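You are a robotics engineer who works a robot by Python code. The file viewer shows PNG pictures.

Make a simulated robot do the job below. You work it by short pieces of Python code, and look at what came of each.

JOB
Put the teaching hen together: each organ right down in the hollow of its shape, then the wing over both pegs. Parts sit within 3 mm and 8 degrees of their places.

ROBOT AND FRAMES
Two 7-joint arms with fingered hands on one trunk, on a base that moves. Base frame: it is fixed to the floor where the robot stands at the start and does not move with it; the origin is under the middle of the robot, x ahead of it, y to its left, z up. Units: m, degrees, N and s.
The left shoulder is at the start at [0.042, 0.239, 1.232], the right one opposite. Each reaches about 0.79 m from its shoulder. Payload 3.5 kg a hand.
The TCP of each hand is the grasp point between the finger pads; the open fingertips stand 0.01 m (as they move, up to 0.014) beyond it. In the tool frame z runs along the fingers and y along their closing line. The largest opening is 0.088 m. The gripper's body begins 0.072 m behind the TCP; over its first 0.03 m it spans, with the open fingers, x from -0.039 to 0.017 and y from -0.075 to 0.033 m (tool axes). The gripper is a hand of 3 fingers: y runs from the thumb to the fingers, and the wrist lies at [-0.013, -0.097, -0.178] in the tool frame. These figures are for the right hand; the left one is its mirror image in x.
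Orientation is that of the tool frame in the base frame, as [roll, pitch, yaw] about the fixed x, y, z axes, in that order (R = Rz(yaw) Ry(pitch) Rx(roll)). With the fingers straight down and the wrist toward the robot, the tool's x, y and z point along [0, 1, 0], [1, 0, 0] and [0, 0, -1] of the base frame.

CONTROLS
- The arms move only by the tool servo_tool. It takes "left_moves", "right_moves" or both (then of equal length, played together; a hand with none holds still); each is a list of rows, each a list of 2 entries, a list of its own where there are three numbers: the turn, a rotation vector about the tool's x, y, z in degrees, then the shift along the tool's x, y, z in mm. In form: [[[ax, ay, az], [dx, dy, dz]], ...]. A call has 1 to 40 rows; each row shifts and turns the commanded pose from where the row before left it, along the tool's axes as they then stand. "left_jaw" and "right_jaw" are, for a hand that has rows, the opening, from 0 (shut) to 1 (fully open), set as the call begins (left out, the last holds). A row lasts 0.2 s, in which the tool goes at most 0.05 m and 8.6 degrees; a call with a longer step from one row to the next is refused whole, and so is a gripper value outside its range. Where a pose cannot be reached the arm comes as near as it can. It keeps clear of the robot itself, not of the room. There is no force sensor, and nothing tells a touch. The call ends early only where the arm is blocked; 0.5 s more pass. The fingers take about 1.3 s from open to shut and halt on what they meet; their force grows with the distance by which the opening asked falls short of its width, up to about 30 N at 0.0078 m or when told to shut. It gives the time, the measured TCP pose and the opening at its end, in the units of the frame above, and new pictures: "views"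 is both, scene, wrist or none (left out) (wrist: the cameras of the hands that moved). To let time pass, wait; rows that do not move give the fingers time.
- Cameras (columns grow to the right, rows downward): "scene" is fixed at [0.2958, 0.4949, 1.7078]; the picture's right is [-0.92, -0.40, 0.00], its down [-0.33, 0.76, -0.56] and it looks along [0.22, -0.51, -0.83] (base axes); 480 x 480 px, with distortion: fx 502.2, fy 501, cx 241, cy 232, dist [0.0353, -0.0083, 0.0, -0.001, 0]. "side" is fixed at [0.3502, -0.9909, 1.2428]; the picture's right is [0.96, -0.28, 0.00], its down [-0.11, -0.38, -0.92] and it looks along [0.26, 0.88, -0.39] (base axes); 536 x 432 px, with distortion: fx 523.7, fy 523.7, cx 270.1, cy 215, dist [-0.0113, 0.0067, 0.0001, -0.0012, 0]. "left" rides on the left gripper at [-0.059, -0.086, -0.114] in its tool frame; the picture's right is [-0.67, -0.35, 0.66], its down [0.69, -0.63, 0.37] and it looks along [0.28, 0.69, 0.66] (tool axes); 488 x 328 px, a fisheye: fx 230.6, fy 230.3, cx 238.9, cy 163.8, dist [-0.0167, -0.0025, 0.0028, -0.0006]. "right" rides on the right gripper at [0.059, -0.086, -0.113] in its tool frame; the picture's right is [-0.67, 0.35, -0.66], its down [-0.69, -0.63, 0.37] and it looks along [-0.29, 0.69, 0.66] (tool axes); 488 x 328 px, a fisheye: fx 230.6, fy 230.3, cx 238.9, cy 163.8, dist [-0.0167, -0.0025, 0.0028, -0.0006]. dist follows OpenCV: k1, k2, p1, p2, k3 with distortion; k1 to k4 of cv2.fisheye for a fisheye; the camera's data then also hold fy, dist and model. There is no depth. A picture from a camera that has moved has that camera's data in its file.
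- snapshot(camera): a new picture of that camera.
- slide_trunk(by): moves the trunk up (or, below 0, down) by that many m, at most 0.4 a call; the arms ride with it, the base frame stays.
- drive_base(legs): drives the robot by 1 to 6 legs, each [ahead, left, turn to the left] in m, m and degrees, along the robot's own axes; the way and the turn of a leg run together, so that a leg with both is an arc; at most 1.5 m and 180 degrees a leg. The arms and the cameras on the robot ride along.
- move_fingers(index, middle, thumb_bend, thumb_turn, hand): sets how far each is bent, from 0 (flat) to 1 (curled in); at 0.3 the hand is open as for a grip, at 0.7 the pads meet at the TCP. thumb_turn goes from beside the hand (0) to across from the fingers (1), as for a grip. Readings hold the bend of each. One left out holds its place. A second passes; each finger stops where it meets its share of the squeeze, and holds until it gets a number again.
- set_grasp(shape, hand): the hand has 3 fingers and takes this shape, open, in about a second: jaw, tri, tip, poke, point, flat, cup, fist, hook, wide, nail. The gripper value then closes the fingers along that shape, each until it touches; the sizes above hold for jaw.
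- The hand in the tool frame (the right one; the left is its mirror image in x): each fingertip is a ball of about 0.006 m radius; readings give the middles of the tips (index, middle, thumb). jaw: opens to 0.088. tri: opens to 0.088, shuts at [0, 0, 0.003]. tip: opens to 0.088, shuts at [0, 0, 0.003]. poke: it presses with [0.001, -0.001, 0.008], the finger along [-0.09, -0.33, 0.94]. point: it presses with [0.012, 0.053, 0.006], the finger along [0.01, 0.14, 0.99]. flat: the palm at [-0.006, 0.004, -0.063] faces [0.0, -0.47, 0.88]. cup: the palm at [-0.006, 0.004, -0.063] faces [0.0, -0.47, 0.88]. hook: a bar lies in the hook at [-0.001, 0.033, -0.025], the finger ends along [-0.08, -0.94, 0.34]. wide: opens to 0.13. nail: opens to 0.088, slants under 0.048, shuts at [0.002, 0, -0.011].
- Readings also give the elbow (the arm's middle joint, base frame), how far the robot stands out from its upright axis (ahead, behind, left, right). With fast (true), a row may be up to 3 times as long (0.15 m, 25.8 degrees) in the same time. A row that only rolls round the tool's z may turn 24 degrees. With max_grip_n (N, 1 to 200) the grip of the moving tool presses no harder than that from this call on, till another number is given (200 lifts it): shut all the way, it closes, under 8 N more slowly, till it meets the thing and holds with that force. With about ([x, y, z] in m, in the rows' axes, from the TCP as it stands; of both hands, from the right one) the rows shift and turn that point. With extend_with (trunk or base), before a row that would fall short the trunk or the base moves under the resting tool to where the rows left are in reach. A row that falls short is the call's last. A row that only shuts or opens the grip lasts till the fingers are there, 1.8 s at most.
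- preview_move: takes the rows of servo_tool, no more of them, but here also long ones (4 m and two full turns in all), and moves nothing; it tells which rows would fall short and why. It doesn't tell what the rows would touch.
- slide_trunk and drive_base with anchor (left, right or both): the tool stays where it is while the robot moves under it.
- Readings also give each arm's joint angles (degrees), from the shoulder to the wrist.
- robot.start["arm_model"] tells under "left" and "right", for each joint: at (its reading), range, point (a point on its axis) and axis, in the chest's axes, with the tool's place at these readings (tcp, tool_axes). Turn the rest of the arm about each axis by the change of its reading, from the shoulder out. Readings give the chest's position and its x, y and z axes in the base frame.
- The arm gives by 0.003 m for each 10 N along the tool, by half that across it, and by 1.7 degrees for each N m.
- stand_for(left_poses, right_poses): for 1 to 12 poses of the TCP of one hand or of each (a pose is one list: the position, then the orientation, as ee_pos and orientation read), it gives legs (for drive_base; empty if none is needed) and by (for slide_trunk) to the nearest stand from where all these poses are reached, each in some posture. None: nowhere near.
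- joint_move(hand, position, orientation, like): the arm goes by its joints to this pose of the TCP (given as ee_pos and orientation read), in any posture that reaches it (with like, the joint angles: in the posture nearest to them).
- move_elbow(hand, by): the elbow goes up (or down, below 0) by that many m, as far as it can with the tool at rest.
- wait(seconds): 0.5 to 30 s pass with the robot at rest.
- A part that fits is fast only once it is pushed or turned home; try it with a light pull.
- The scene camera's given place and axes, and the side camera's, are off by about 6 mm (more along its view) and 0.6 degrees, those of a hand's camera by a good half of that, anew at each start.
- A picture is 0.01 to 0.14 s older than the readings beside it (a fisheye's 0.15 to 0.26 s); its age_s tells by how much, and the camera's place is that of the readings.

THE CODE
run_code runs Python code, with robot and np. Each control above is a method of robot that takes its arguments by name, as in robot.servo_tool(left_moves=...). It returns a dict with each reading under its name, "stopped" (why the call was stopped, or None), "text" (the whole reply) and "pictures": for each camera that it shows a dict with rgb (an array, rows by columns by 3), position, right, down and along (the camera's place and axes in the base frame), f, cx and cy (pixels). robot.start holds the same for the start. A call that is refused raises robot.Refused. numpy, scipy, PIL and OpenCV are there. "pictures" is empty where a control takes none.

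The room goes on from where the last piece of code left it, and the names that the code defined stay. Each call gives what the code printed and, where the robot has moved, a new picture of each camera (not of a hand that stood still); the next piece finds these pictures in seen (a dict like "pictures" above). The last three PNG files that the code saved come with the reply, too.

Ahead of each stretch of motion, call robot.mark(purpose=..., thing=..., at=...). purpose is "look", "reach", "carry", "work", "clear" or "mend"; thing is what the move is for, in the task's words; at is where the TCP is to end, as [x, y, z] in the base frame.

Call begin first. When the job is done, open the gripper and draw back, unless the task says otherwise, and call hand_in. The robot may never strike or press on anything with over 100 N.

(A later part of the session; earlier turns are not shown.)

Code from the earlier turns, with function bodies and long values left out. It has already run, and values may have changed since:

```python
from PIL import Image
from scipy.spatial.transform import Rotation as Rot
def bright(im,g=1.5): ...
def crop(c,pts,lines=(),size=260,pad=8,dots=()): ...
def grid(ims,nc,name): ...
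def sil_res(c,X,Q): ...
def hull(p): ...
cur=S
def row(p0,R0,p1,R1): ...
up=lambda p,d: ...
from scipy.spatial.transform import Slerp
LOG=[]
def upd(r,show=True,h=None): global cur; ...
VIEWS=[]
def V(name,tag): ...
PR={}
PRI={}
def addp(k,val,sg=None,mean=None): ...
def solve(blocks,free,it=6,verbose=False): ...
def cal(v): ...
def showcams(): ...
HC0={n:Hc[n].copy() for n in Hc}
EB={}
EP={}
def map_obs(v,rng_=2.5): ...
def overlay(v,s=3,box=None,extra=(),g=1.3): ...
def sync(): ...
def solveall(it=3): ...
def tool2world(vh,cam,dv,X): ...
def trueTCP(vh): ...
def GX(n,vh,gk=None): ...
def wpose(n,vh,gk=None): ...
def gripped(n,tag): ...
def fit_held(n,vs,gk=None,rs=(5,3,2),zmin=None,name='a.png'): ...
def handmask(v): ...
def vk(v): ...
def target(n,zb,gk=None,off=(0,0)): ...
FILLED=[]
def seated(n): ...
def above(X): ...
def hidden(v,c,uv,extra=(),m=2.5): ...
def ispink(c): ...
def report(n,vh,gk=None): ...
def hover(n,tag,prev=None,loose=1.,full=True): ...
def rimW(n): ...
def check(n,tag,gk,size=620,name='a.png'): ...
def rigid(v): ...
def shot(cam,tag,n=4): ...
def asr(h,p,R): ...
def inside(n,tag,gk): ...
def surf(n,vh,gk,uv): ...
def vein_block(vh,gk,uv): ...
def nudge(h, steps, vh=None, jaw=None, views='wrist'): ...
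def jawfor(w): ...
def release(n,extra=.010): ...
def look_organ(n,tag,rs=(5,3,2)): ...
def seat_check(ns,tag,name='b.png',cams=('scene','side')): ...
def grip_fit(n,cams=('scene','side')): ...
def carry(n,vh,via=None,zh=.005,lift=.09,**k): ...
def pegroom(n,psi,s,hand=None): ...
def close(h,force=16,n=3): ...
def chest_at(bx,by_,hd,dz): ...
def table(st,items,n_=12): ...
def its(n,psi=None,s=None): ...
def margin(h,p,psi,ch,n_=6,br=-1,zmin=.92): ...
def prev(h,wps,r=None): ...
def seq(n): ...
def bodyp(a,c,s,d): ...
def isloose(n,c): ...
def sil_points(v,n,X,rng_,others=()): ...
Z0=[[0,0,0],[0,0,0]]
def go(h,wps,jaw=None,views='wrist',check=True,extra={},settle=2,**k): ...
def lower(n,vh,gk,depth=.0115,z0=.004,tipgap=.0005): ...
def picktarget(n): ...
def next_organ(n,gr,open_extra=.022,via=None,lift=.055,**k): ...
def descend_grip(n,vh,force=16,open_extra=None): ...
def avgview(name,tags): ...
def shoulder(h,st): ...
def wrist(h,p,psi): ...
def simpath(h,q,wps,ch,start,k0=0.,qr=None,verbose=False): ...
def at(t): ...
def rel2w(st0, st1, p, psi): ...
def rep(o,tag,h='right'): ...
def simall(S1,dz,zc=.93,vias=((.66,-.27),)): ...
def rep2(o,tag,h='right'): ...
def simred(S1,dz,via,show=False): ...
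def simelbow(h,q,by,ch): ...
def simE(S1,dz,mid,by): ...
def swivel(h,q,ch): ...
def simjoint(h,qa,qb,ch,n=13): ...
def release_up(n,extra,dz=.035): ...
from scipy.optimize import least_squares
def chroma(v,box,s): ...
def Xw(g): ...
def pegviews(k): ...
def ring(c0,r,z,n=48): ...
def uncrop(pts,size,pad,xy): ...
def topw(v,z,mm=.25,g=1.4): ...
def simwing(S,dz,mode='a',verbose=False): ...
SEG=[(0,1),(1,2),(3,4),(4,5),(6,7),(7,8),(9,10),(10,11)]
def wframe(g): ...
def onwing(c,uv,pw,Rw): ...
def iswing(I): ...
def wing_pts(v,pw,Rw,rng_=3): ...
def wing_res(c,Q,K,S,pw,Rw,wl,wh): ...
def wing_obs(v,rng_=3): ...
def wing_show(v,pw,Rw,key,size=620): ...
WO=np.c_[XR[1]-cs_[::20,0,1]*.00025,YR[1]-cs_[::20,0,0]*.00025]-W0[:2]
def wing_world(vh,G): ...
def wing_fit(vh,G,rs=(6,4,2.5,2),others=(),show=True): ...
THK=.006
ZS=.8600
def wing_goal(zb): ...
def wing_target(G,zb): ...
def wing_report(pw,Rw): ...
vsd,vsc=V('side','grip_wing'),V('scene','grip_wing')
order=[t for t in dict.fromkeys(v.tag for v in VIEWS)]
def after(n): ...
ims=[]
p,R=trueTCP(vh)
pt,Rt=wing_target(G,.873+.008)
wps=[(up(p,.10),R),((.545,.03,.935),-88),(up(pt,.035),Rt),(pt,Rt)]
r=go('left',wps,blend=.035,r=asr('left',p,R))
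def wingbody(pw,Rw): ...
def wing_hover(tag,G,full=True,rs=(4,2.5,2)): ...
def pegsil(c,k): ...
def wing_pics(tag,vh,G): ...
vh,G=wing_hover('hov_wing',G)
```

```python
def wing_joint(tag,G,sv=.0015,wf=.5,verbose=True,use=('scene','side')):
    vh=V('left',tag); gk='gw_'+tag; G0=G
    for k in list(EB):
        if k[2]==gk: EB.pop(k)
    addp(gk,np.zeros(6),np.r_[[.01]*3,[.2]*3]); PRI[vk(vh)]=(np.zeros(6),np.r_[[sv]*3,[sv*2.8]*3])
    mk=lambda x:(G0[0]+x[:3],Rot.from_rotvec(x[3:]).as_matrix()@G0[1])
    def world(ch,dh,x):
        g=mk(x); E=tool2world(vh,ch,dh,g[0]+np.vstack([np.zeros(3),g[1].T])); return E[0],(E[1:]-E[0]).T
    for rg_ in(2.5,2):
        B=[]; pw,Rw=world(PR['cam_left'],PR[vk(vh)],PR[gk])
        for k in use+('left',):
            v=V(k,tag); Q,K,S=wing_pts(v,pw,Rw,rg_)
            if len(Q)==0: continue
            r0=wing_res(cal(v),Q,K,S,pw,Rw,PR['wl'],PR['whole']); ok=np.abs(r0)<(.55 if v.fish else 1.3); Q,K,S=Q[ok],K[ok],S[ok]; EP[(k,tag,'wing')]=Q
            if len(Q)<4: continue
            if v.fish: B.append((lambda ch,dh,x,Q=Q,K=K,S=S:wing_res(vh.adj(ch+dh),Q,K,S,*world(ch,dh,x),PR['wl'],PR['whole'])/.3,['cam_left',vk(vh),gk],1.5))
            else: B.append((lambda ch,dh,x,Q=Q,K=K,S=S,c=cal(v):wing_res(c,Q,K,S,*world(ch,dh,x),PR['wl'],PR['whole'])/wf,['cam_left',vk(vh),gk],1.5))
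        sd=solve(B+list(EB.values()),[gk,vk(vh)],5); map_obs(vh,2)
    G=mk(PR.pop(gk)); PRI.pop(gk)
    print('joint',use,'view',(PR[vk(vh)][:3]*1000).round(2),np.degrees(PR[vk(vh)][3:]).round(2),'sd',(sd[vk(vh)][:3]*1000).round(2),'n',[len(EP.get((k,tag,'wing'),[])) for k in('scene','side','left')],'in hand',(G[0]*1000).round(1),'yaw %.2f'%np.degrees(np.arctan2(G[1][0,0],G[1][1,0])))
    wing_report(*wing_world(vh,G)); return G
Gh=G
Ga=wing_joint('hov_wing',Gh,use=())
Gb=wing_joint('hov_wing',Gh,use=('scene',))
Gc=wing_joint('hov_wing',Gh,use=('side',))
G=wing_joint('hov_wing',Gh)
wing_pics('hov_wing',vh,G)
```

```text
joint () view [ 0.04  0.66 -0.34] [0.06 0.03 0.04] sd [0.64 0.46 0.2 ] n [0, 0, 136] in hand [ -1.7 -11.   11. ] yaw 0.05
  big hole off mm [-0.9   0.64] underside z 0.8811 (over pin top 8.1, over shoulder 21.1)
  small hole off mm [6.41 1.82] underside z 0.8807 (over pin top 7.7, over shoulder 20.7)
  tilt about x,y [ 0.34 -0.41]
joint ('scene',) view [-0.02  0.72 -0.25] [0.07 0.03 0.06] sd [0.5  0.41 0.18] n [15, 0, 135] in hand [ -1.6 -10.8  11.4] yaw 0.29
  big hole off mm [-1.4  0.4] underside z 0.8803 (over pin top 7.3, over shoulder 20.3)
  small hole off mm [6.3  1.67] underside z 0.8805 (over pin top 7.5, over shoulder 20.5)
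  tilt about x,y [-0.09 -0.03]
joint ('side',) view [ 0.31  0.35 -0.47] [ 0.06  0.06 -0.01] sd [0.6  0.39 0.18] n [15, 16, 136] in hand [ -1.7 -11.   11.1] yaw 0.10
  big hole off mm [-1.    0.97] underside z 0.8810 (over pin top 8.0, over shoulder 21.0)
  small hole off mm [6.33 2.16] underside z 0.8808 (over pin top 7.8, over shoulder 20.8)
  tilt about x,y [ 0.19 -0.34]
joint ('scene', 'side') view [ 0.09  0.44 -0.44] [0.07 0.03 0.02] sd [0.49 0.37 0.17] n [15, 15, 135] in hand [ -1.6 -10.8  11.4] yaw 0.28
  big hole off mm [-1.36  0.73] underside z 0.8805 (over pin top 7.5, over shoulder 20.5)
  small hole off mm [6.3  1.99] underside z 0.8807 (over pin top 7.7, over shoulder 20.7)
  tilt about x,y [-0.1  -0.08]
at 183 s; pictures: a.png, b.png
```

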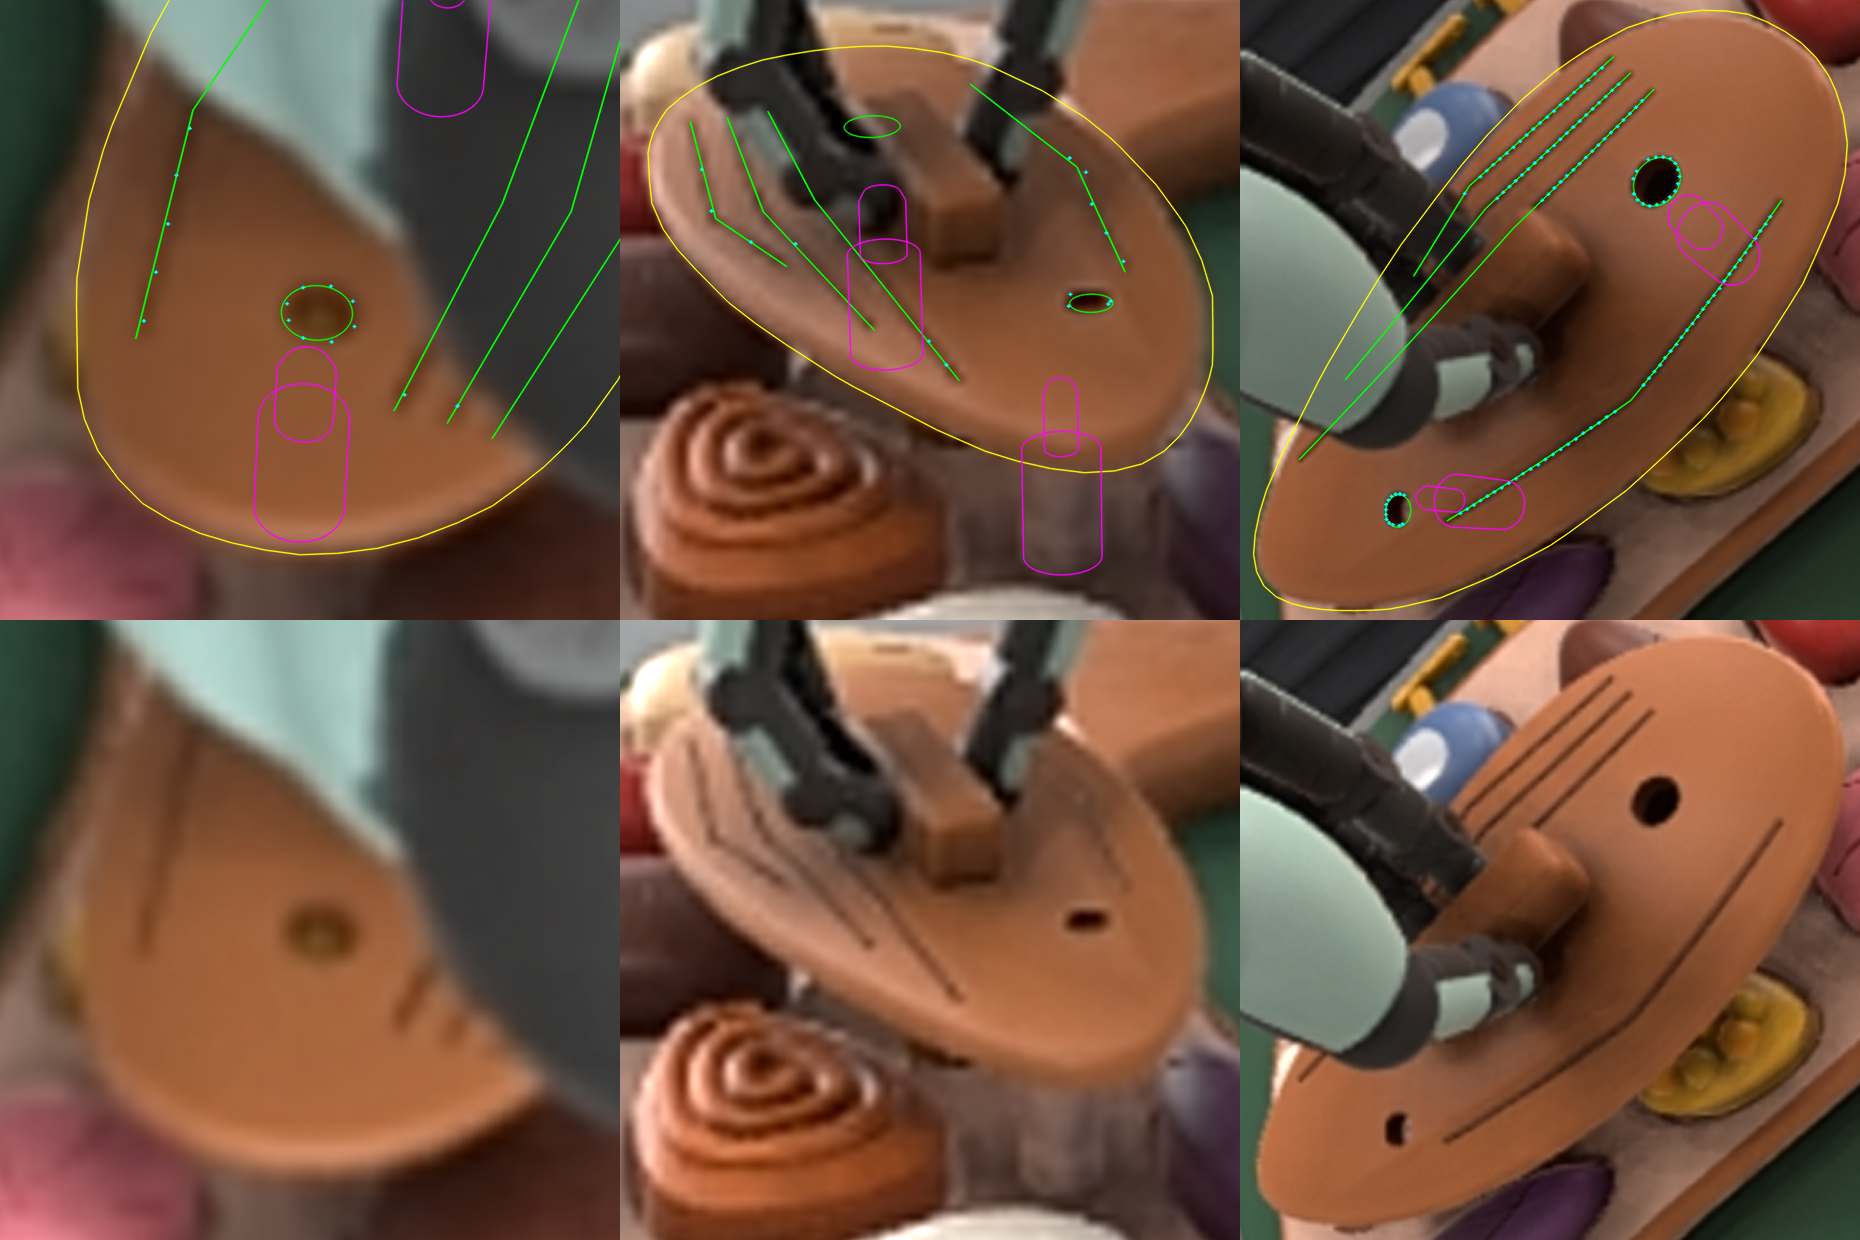

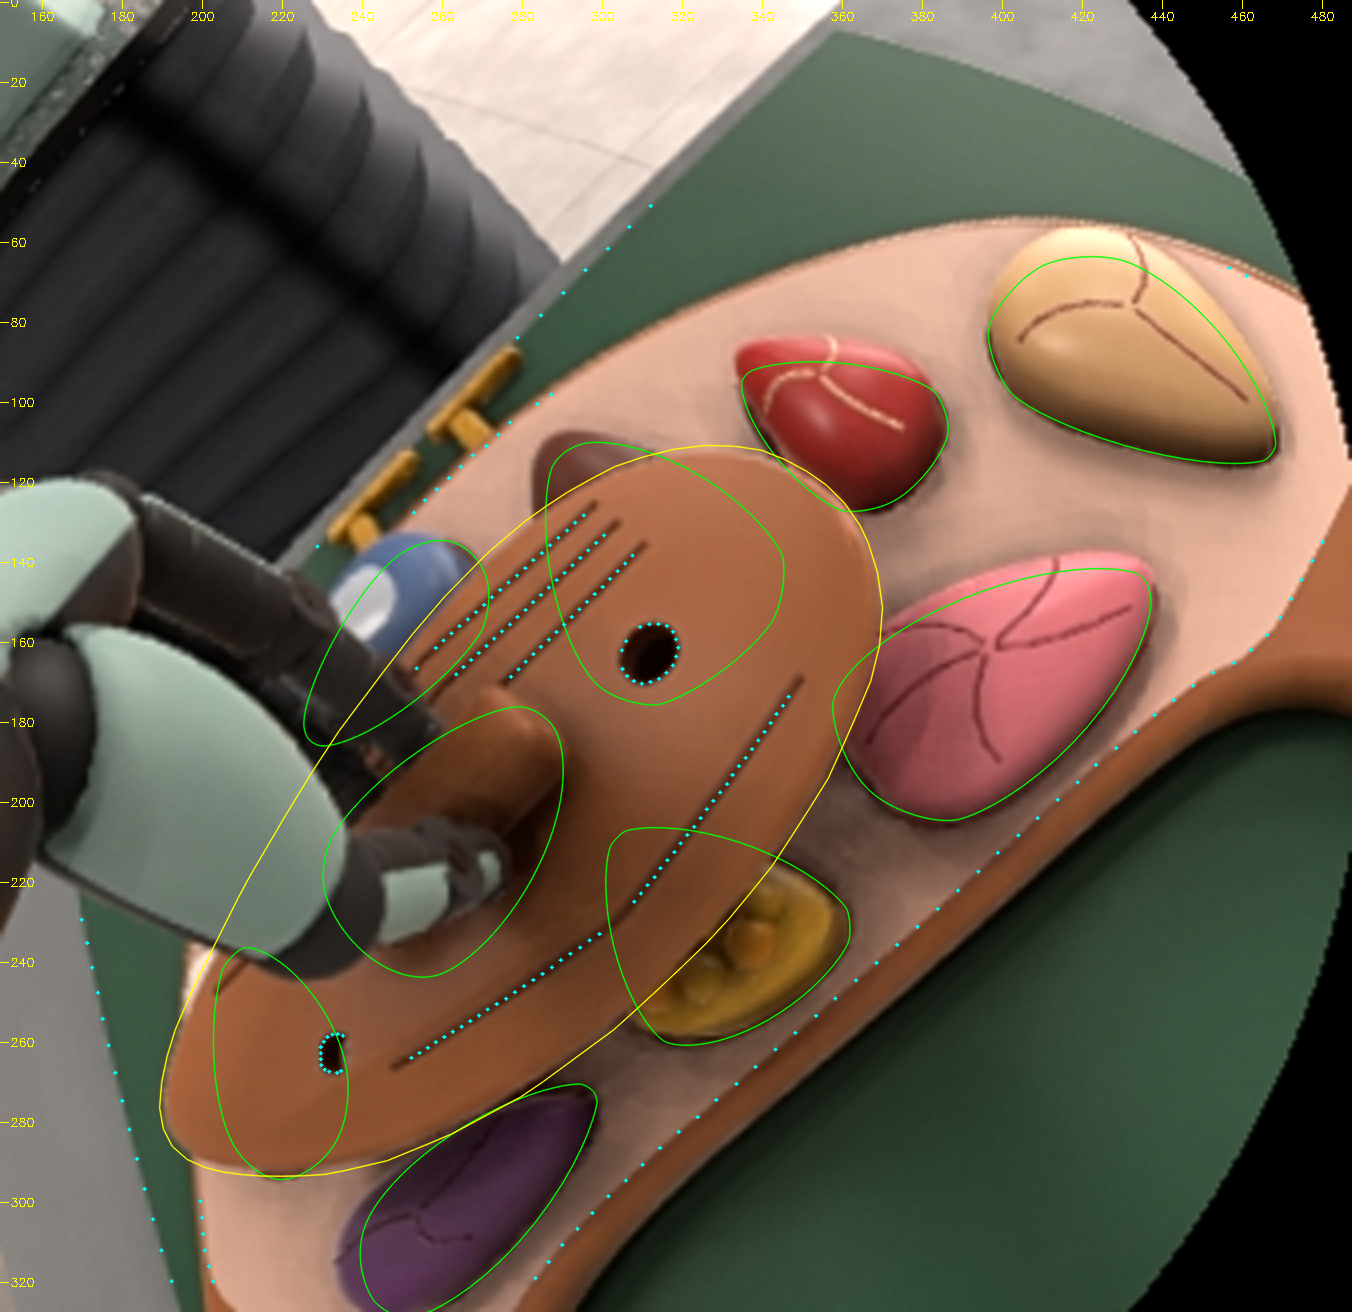

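```python
def wing_move(vh,G,zb,fr=(.3,.4,.3)):
    p0,R0=trueTCP(vh); p1,R1=wing_target(G,zb); sl=Slerp([0,1],Rot.from_matrix([R0,R1])); rows=[]; pp,RR=p0,R0
    for t in np.minimum(np.cumsum(fr),1): p_,R_=p0+(p1-p0)*t,sl(t).as_matrix(); rows.append(row(pp,RR,p_,R_)); pp,RR=p_,R_
    print('move mm',((p1-p0)*1000).round(1),'deg',np.degrees(Rot.from_matrix(R1@R0.T).as_rotvec()).round(2)); return rows,p1,R1
rows,p1,R1=wing_move(vh,G,.873+.0028,(.2,.3,.3,.2))
r=upd(robot.servo_tool(left_moves=rows+[Z0]*2,views='wrist'),h='left')
for k in('scene','side','left'): shot(k,'hov_wing2')
vh,G=wing_hover('hov_wing2',G,full=False); G=wing_joint('hov_wing2',G); wing_pics('hov_wing2',vh,G)
```

```text
move mm [-2.5 -0.5 -4.8] deg [ 0.11  0.07 -4.88]
left [0.5241, -0.2082, 0.8926] [179.2, 0.1, -96.2] psi 173.8 w 0.01 q [65.9, 19.8, -53.5, 47.4, 144.1, -142.8, -75.6] elbow [0.4229, -0.0259, 1.1181]
  tips [[-0.0062, 0.0094, 0.0035], [0.0086, 0.0099, 0.0032], [-0.0005, -0.0132, 0.0022]]
  t 185.3 base [0.0375, -0.1825, -16.4] chest [0.0308, -0.1857, 1.2299] pitch 3.6
wing in hand [ -0.3 -10.9  11. ] tilt [1.03 0.73] yaw -4.12 n [142] rms 0.61 sd [0.09 0.17 0.31] [0.31 0.39 0.25]
wing in hand [ -0.3 -10.9  11.1] tilt [1.03 0.77] yaw -4.13 n [142] rms 0.61 sd [0.09 0.17 0.31] [0.31 0.39 0.25]
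view [-0.25  0.32 -1.09] [ 0.06 -0.05  0.04] sd [0.34 0.33 0.17]
  big hole off mm [ 3.36 -0.54] underside z 0.8771 (over pin top 4.1, over shoulder 17.1)
  small hole off mm [-3.91 -1.19] underside z 0.8757 (over pin top 2.7, over shoulder 15.7)
  tilt about x,y [ 0.89 -0.42]
joint ('scene', 'side') view [-0.21 -0.16 -1.06] [ 0.12 -0.08 -0.03] sd [0.43 0.37 0.15] n [20, 19, 140] in hand [ -0.3 -10.5  11.8] yaw -3.58
  big hole off mm [ 2.33 -0.36] underside z 0.8758 (over pin top 2.8, over shoulder 15.8)
  small hole off mm [-4.1  -0.98] underside z 0.8757 (over pin top 2.7, over shoulder 15.7)
  tilt about x,y [0.04 0.34]
at 185 s; pictures: scene, left, side, a.png, b.png
```

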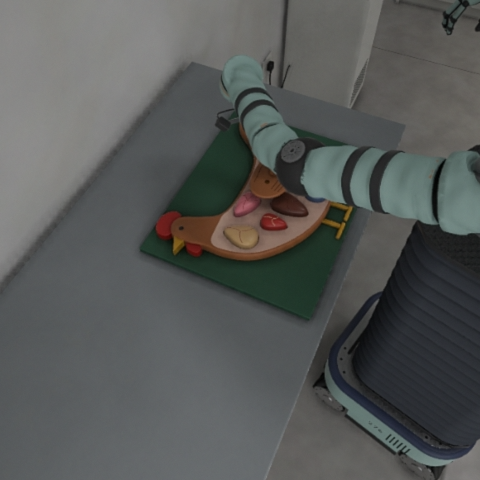

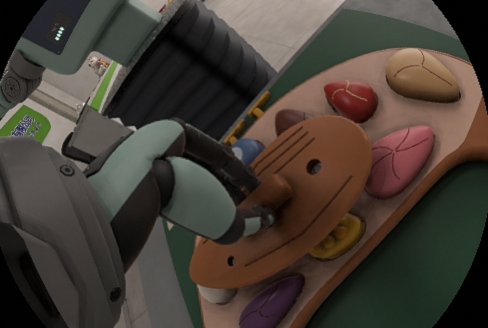

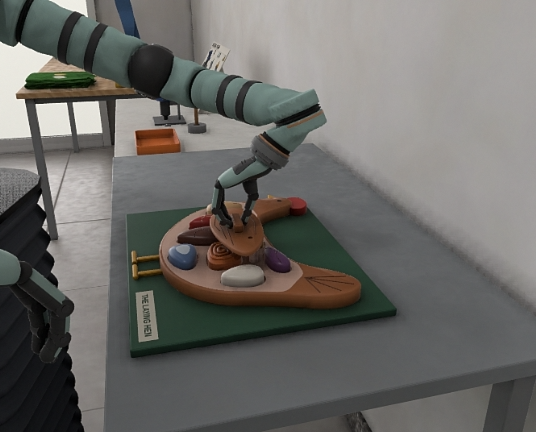

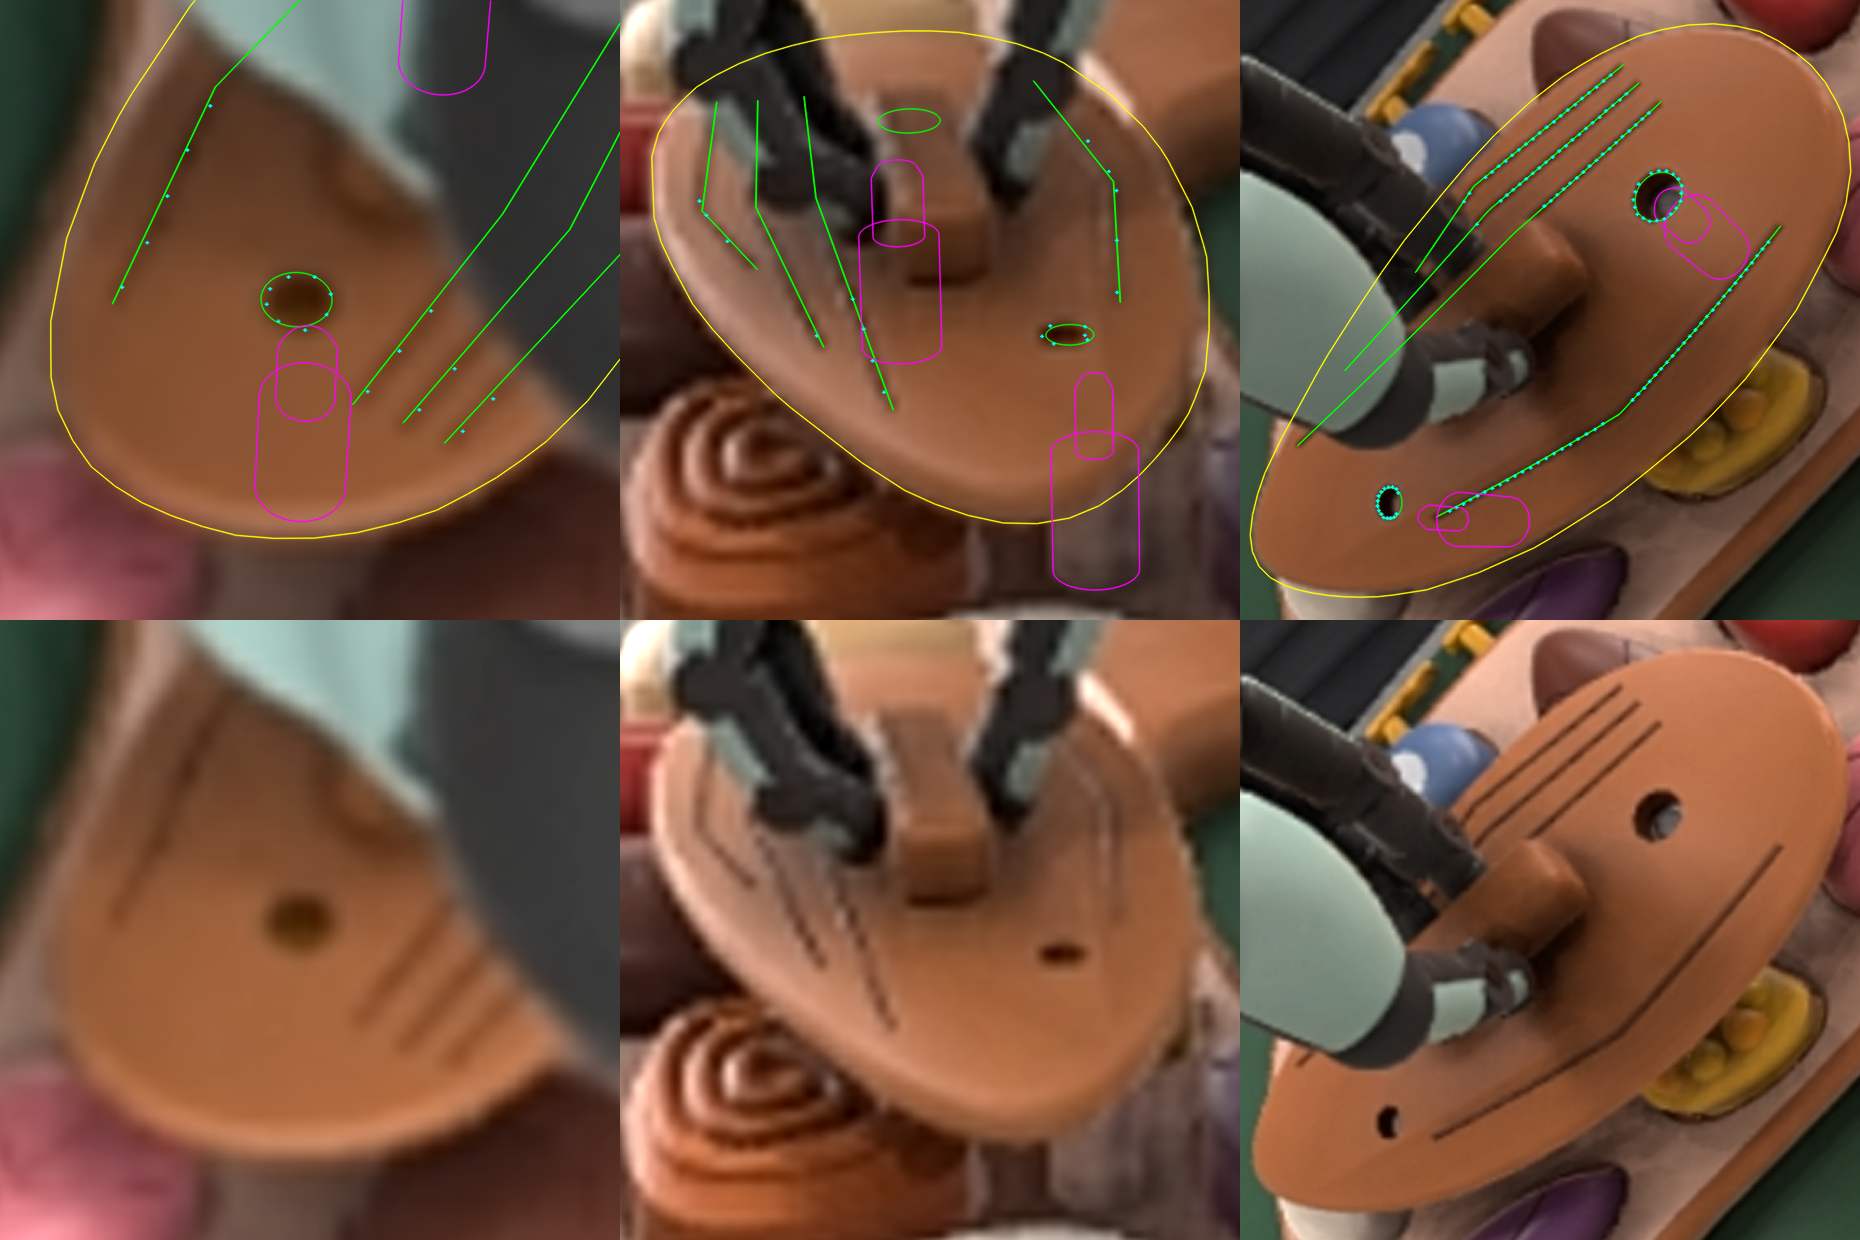

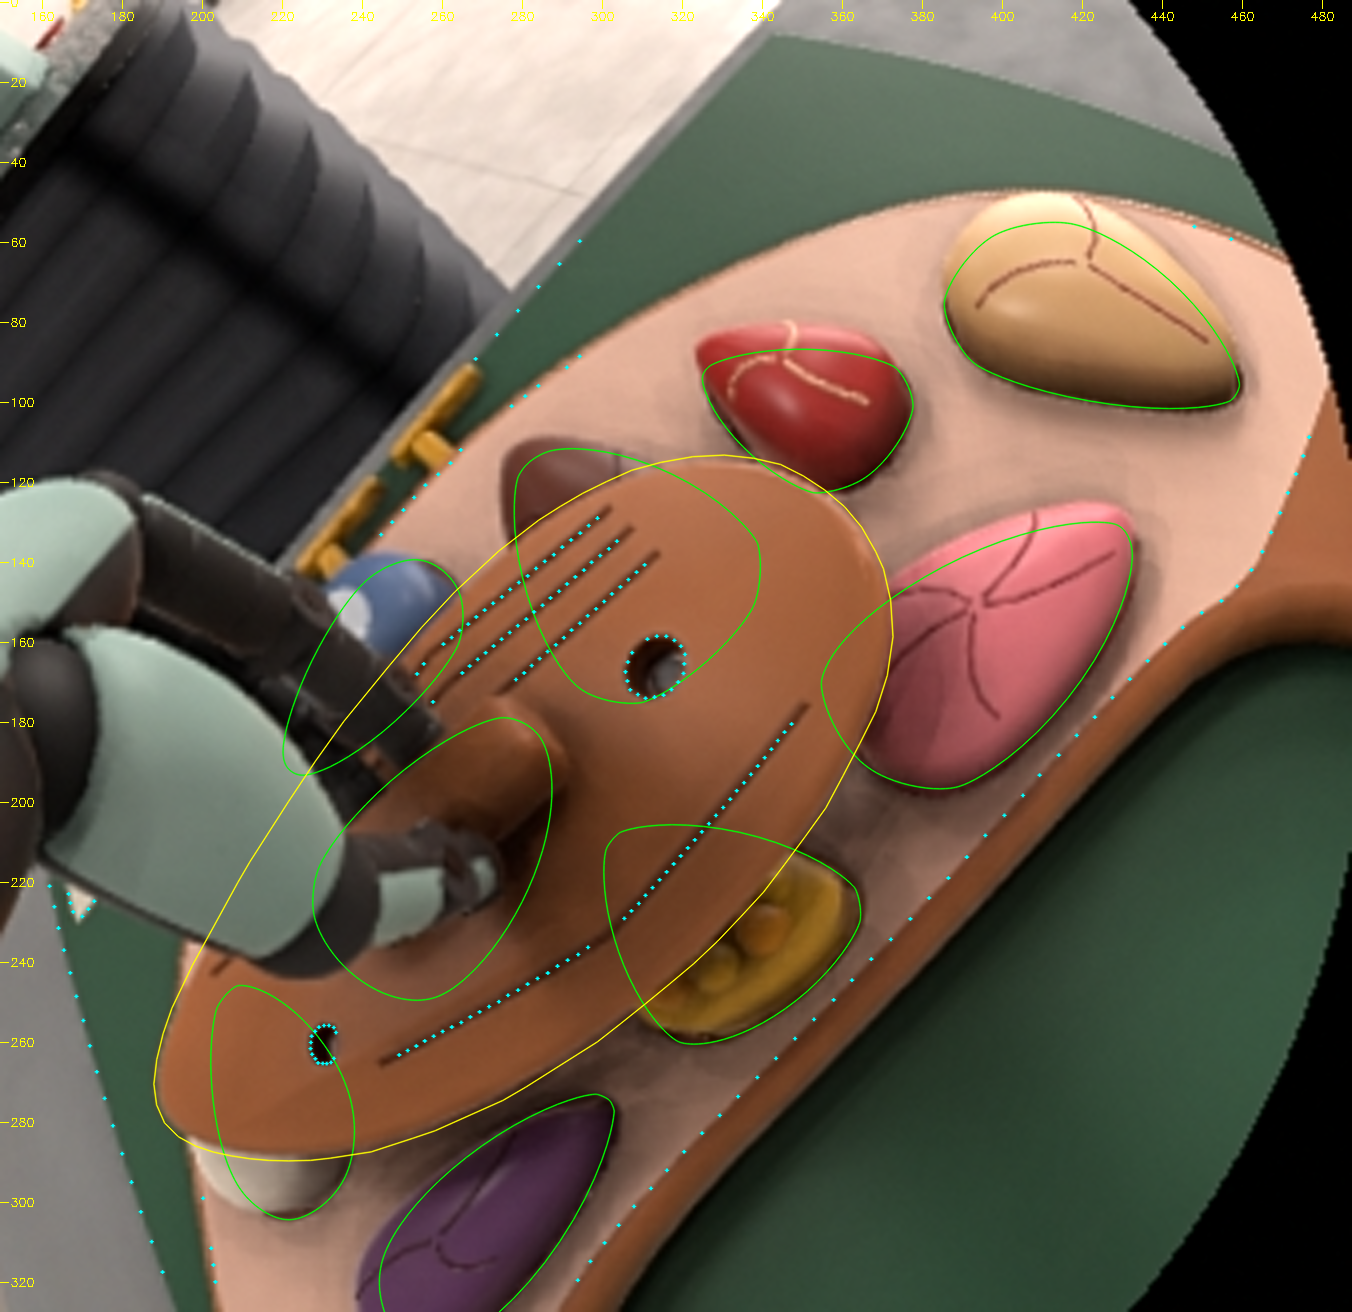

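```python
def quick(tag,G):
    v=shot('left',tag,2); vk(v); return wing_fit(v,G,(5,3,2))
print(cur['left_bend'],cur['left_fingertips'])
Gq=quick('q0',G)
for i in range(3):
    r=upd(robot.wait(seconds=.5),show=False); print(r['time_s'],r['left_bend'],r['left_fingertips'],r['left_gripper_width'],r['left_ee_pos'],r['left_orientation']); Gq=quick('q%d'%(i+1),Gq)
for L in LOG[-9:]: print(L['time_s'],L['left_bend'],L['left_fingertips'],L['left_gripper_width'])
```

```text
[0.67, 0.67, 0.63, 1.0] [[-0.0062, 0.0094, 0.0035], [0.0086, 0.0099, 0.0032], [-0.0005, -0.0132, 0.0022]]
wing in hand [ -0.4 -11.   11. ] tilt [1.09 0.76] yaw -4.13 n [142] rms 0.59 sd [0.09 0.17 0.32] [0.31 0.39 0.25]
185.8 [0.67, 0.67, 0.63, 1.0] [[-0.0062, 0.0094, 0.0035], [0.0086, 0.0099, 0.0032], [-0.0005, -0.0132, 0.0022]] 0.01 [0.5244, -0.2104, 0.892] [179.2, 0.1, -96.2]
wing in hand [ -0.3 -10.9  11.1] tilt [0.96 0.67] yaw -4.07 n [143] rms 0.75 sd [0.1  0.18 0.32] [0.32 0.41 0.26]
186.3 [0.67, 0.67, 0.63, 1.0] [[-0.0062, 0.0094, 0.0035], [0.0086, 0.0099, 0.0032], [-0.0005, -0.0132, 0.0022]] 0.01 [0.5244, -0.2103, 0.892] [179.2, 0.1, -96.2]
wing in hand [ -0.3 -10.9  11.1] tilt [0.96 0.66] yaw -4.06 n [143] rms 0.80 sd [0.1  0.17 0.32] [0.32 0.4  0.26]
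186.8 [0.67, 0.67, 0.63, 1.0] [[-0.0062, 0.0094, 0.0035], [0.0086, 0.0099, 0.0032], [-0.0005, -0.0132, 0.0022]] 0.01 [0.5244, -0.2103, 0.892] [179.2, 0.1, -96.2]
wing in hand [ -0.3 -10.9  11.1] tilt [0.93 0.68] yaw -4.06 n [143] rms 0.75 sd [0.1  0.17 0.32] [0.32 0.4  0.25]
169.7 [0.42, 0.42, 0.43, 0.99] [[-0.0052, 0.0367, 0.0037], [0.0097, 0.036, 0.0041], [-0.0005, -0.0364, 0.0024]] 0.0613
173.2 [0.52, 0.52, 0.52, 1.0] [[-0.0051, 0.0246, 0.003], [0.0089, 0.0256, 0.0033], [0.0006, -0.0262, 0.002]] 0.0395
174.6 [0.52, 0.52, 0.52, 1.0] [[-0.0051, 0.0246, 0.003], [0.0089, 0.0256, 0.0033], [0.0006, -0.0262, 0.002]] 0.0395
176.6 [0.67, 0.67, 0.63, 1.0] [[-0.0047, 0.0093, 0.003], [0.009, 0.011, 0.0031], [-0.0007, -0.0129, 0.0015]] 0.012
183.3 [0.67, 0.68, 0.63, 1.0] [[-0.0067, 0.0105, 0.0027], [0.0098, 0.0091, 0.0018], [-0.0019, -0.0131, 0.0023]] 0.0107
185.3 [0.67, 0.67, 0.63, 1.0] [[-0.0062, 0.0094, 0.0035], [0.0086, 0.0099, 0.0032], [-0.0005, -0.0132, 0.0022]] 0.01
185.8 [0.67, 0.67, 0.63, 1.0] [[-0.0062, 0.0094, 0.0035], [0.0086, 0.0099, 0.0032], [-0.0005, -0.0132, 0.0022]] 0.01
186.3 [0.67, 0.67, 0.63, 1.0] [[-0.0062, 0.0094, 0.0035], [0.0086, 0.0099, 0.0032], [-0.0005, -0.0132, 0.0022]] 0.01
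186.8 [0.67, 0.67, 0.63, 1.0] [[-0.0062, 0.0094, 0.0035], [0.0086, 0.0099, 0.0032], [-0.0005, -0.0132, 0.0022]] 0.01
at 187 s; pictures: scene, side
```

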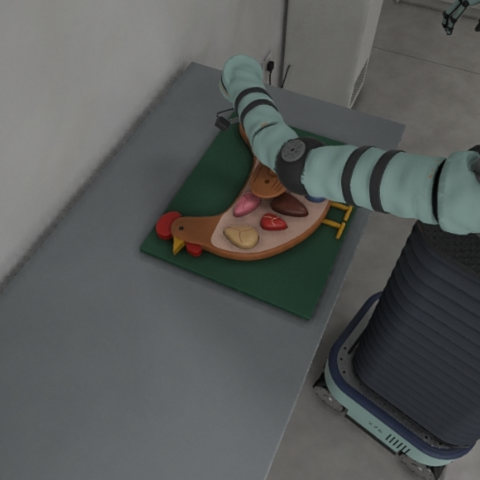

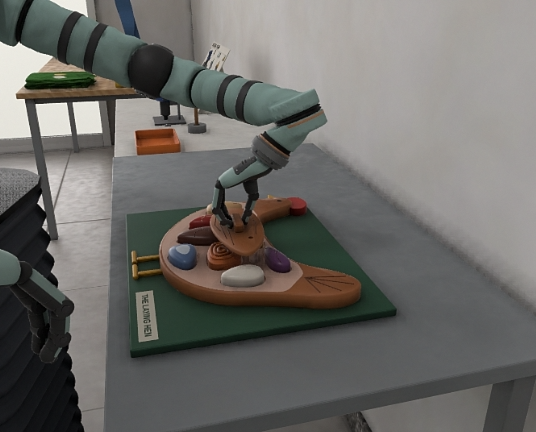

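```python
for k in('scene','side','left'): shot(k,'hov_wing3')
vh,G=wing_hover('hov_wing3',G,full=False); Gh=G; G=wing_joint('hov_wing3',G,wf=.8)
rows,p1,R1=wing_move(vh,G,.873+.0028,(.06,.14,.2,.2,.2,.14,.06))
r=upd(robot.servo_tool(left_moves=rows+[Z0]*3,views='wrist'),h='left')
for k in('scene','side','left'): shot(k,'hov_wing4')
vh,G=wing_hover('hov_wing4',G,full=False,rs=(5,3,2)); Gh=G; G=wing_joint('hov_wing4',G,wf=.8); wing_pics('hov_wing4',vh,G)
```

```text
wing in hand [ -0.3 -10.9  11.1] tilt [0.94 0.63] yaw -4.06 n [142] rms 0.83 sd [0.1  0.17 0.31] [0.31 0.4  0.25]
wing in hand [ -0.3 -10.9  11.1] tilt [0.92 0.62] yaw -4.03 n [142] rms 0.82 sd [0.1  0.17 0.32] [0.32 0.4  0.26]
view [ 0.28 -0.12 -1.13] [ 0.08 -0.06  0.1 ] sd [0.34 0.33 0.17]
  big hole off mm [ 3.39 -0.7 ] underside z 0.8767 (over pin top 3.7, over shoulder 16.7)
  small hole off mm [-3.76 -1.35] underside z 0.8754 (over pin top 2.4, over shoulder 15.4)
  tilt about x,y [ 0.84 -0.28]
joint ('scene', 'side') view [ 0.32 -0.52 -1.23] [ 0.14 -0.07  0.08] sd [0.47 0.41 0.17] n [21, 18, 139] in hand [ -0.4 -10.7  11.5] yaw -3.70
  big hole off mm [ 2.89 -0.45] underside z 0.8760 (over pin top 3.0, over shoulder 16.0)
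  small hole off mm [-3.71 -1.08] underside z 0.8755 (over pin top 2.5, over shoulder 15.5)
  tilt about x,y [0.33 0.11]
move mm [0.3 0.1 0. ] deg [-0.33 -0.12  4.17]
left [0.5245, -0.2106, 0.8923] [179.3, -0.3, -91.9] psi 178.1 w 0.01 q [65.0, 20.9, -52.1, 48.8, 142.7, -139.7, -74.2] elbow [0.421, -0.0219, 1.1139]
  tips [[-0.0062, 0.0094, 0.0035], [0.0086, 0.0099, 0.0032], [-0.0005, -0.0132, 0.0022]]
  t 188.8 base [0.0375, -0.1825, -16.4] chest [0.0308, -0.1857, 1.2299] pitch 3.6
wing in hand [ -0.2 -10.9  11.1] tilt [0.96 0.76] yaw -4.20 n [140] rms 0.78 sd [0.1  0.17 0.31] [0.31 0.38 0.25]
wing in hand [ -0.2 -10.9  11.1] tilt [0.96 0.78] yaw -4.21 n [140] rms 0.78 sd [0.1  0.17 0.31] [0.31 0.38 0.24]
view [ 0.14  0.03 -1.02] [ 0.04 -0.01  0.07] sd [0.36 0.34 0.19]
  big hole off mm [ 0.26 -0.61] underside z 0.8764 (over pin top 3.4, over shoulder 16.4)
  small hole off mm [-0.31 -0.72] underside z 0.8757 (over pin top 2.7, over shoulder 15.7)
  tilt about x,y [ 0.49 -0.33]
joint ('scene', 'side') view [ 0.17 -0.44 -1.24] [ 0.11 -0.03  0.04] sd [0.58 0.44 0.2 ] n [15, 19, 135] in hand [ -0.2 -10.7  11.4] yaw -3.94
  big hole off mm [-0.09 -0.37] underside z 0.8760 (over pin top 3.0, over shoulder 16.0)
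  small hole off mm [-0.21 -0.42] underside z 0.8759 (over pin top 2.9, over shoulder 15.9)
  tilt about x,y [ 0.05 -0.07]
at 189 s; pictures: scene, left, side, a.png, b.png
```

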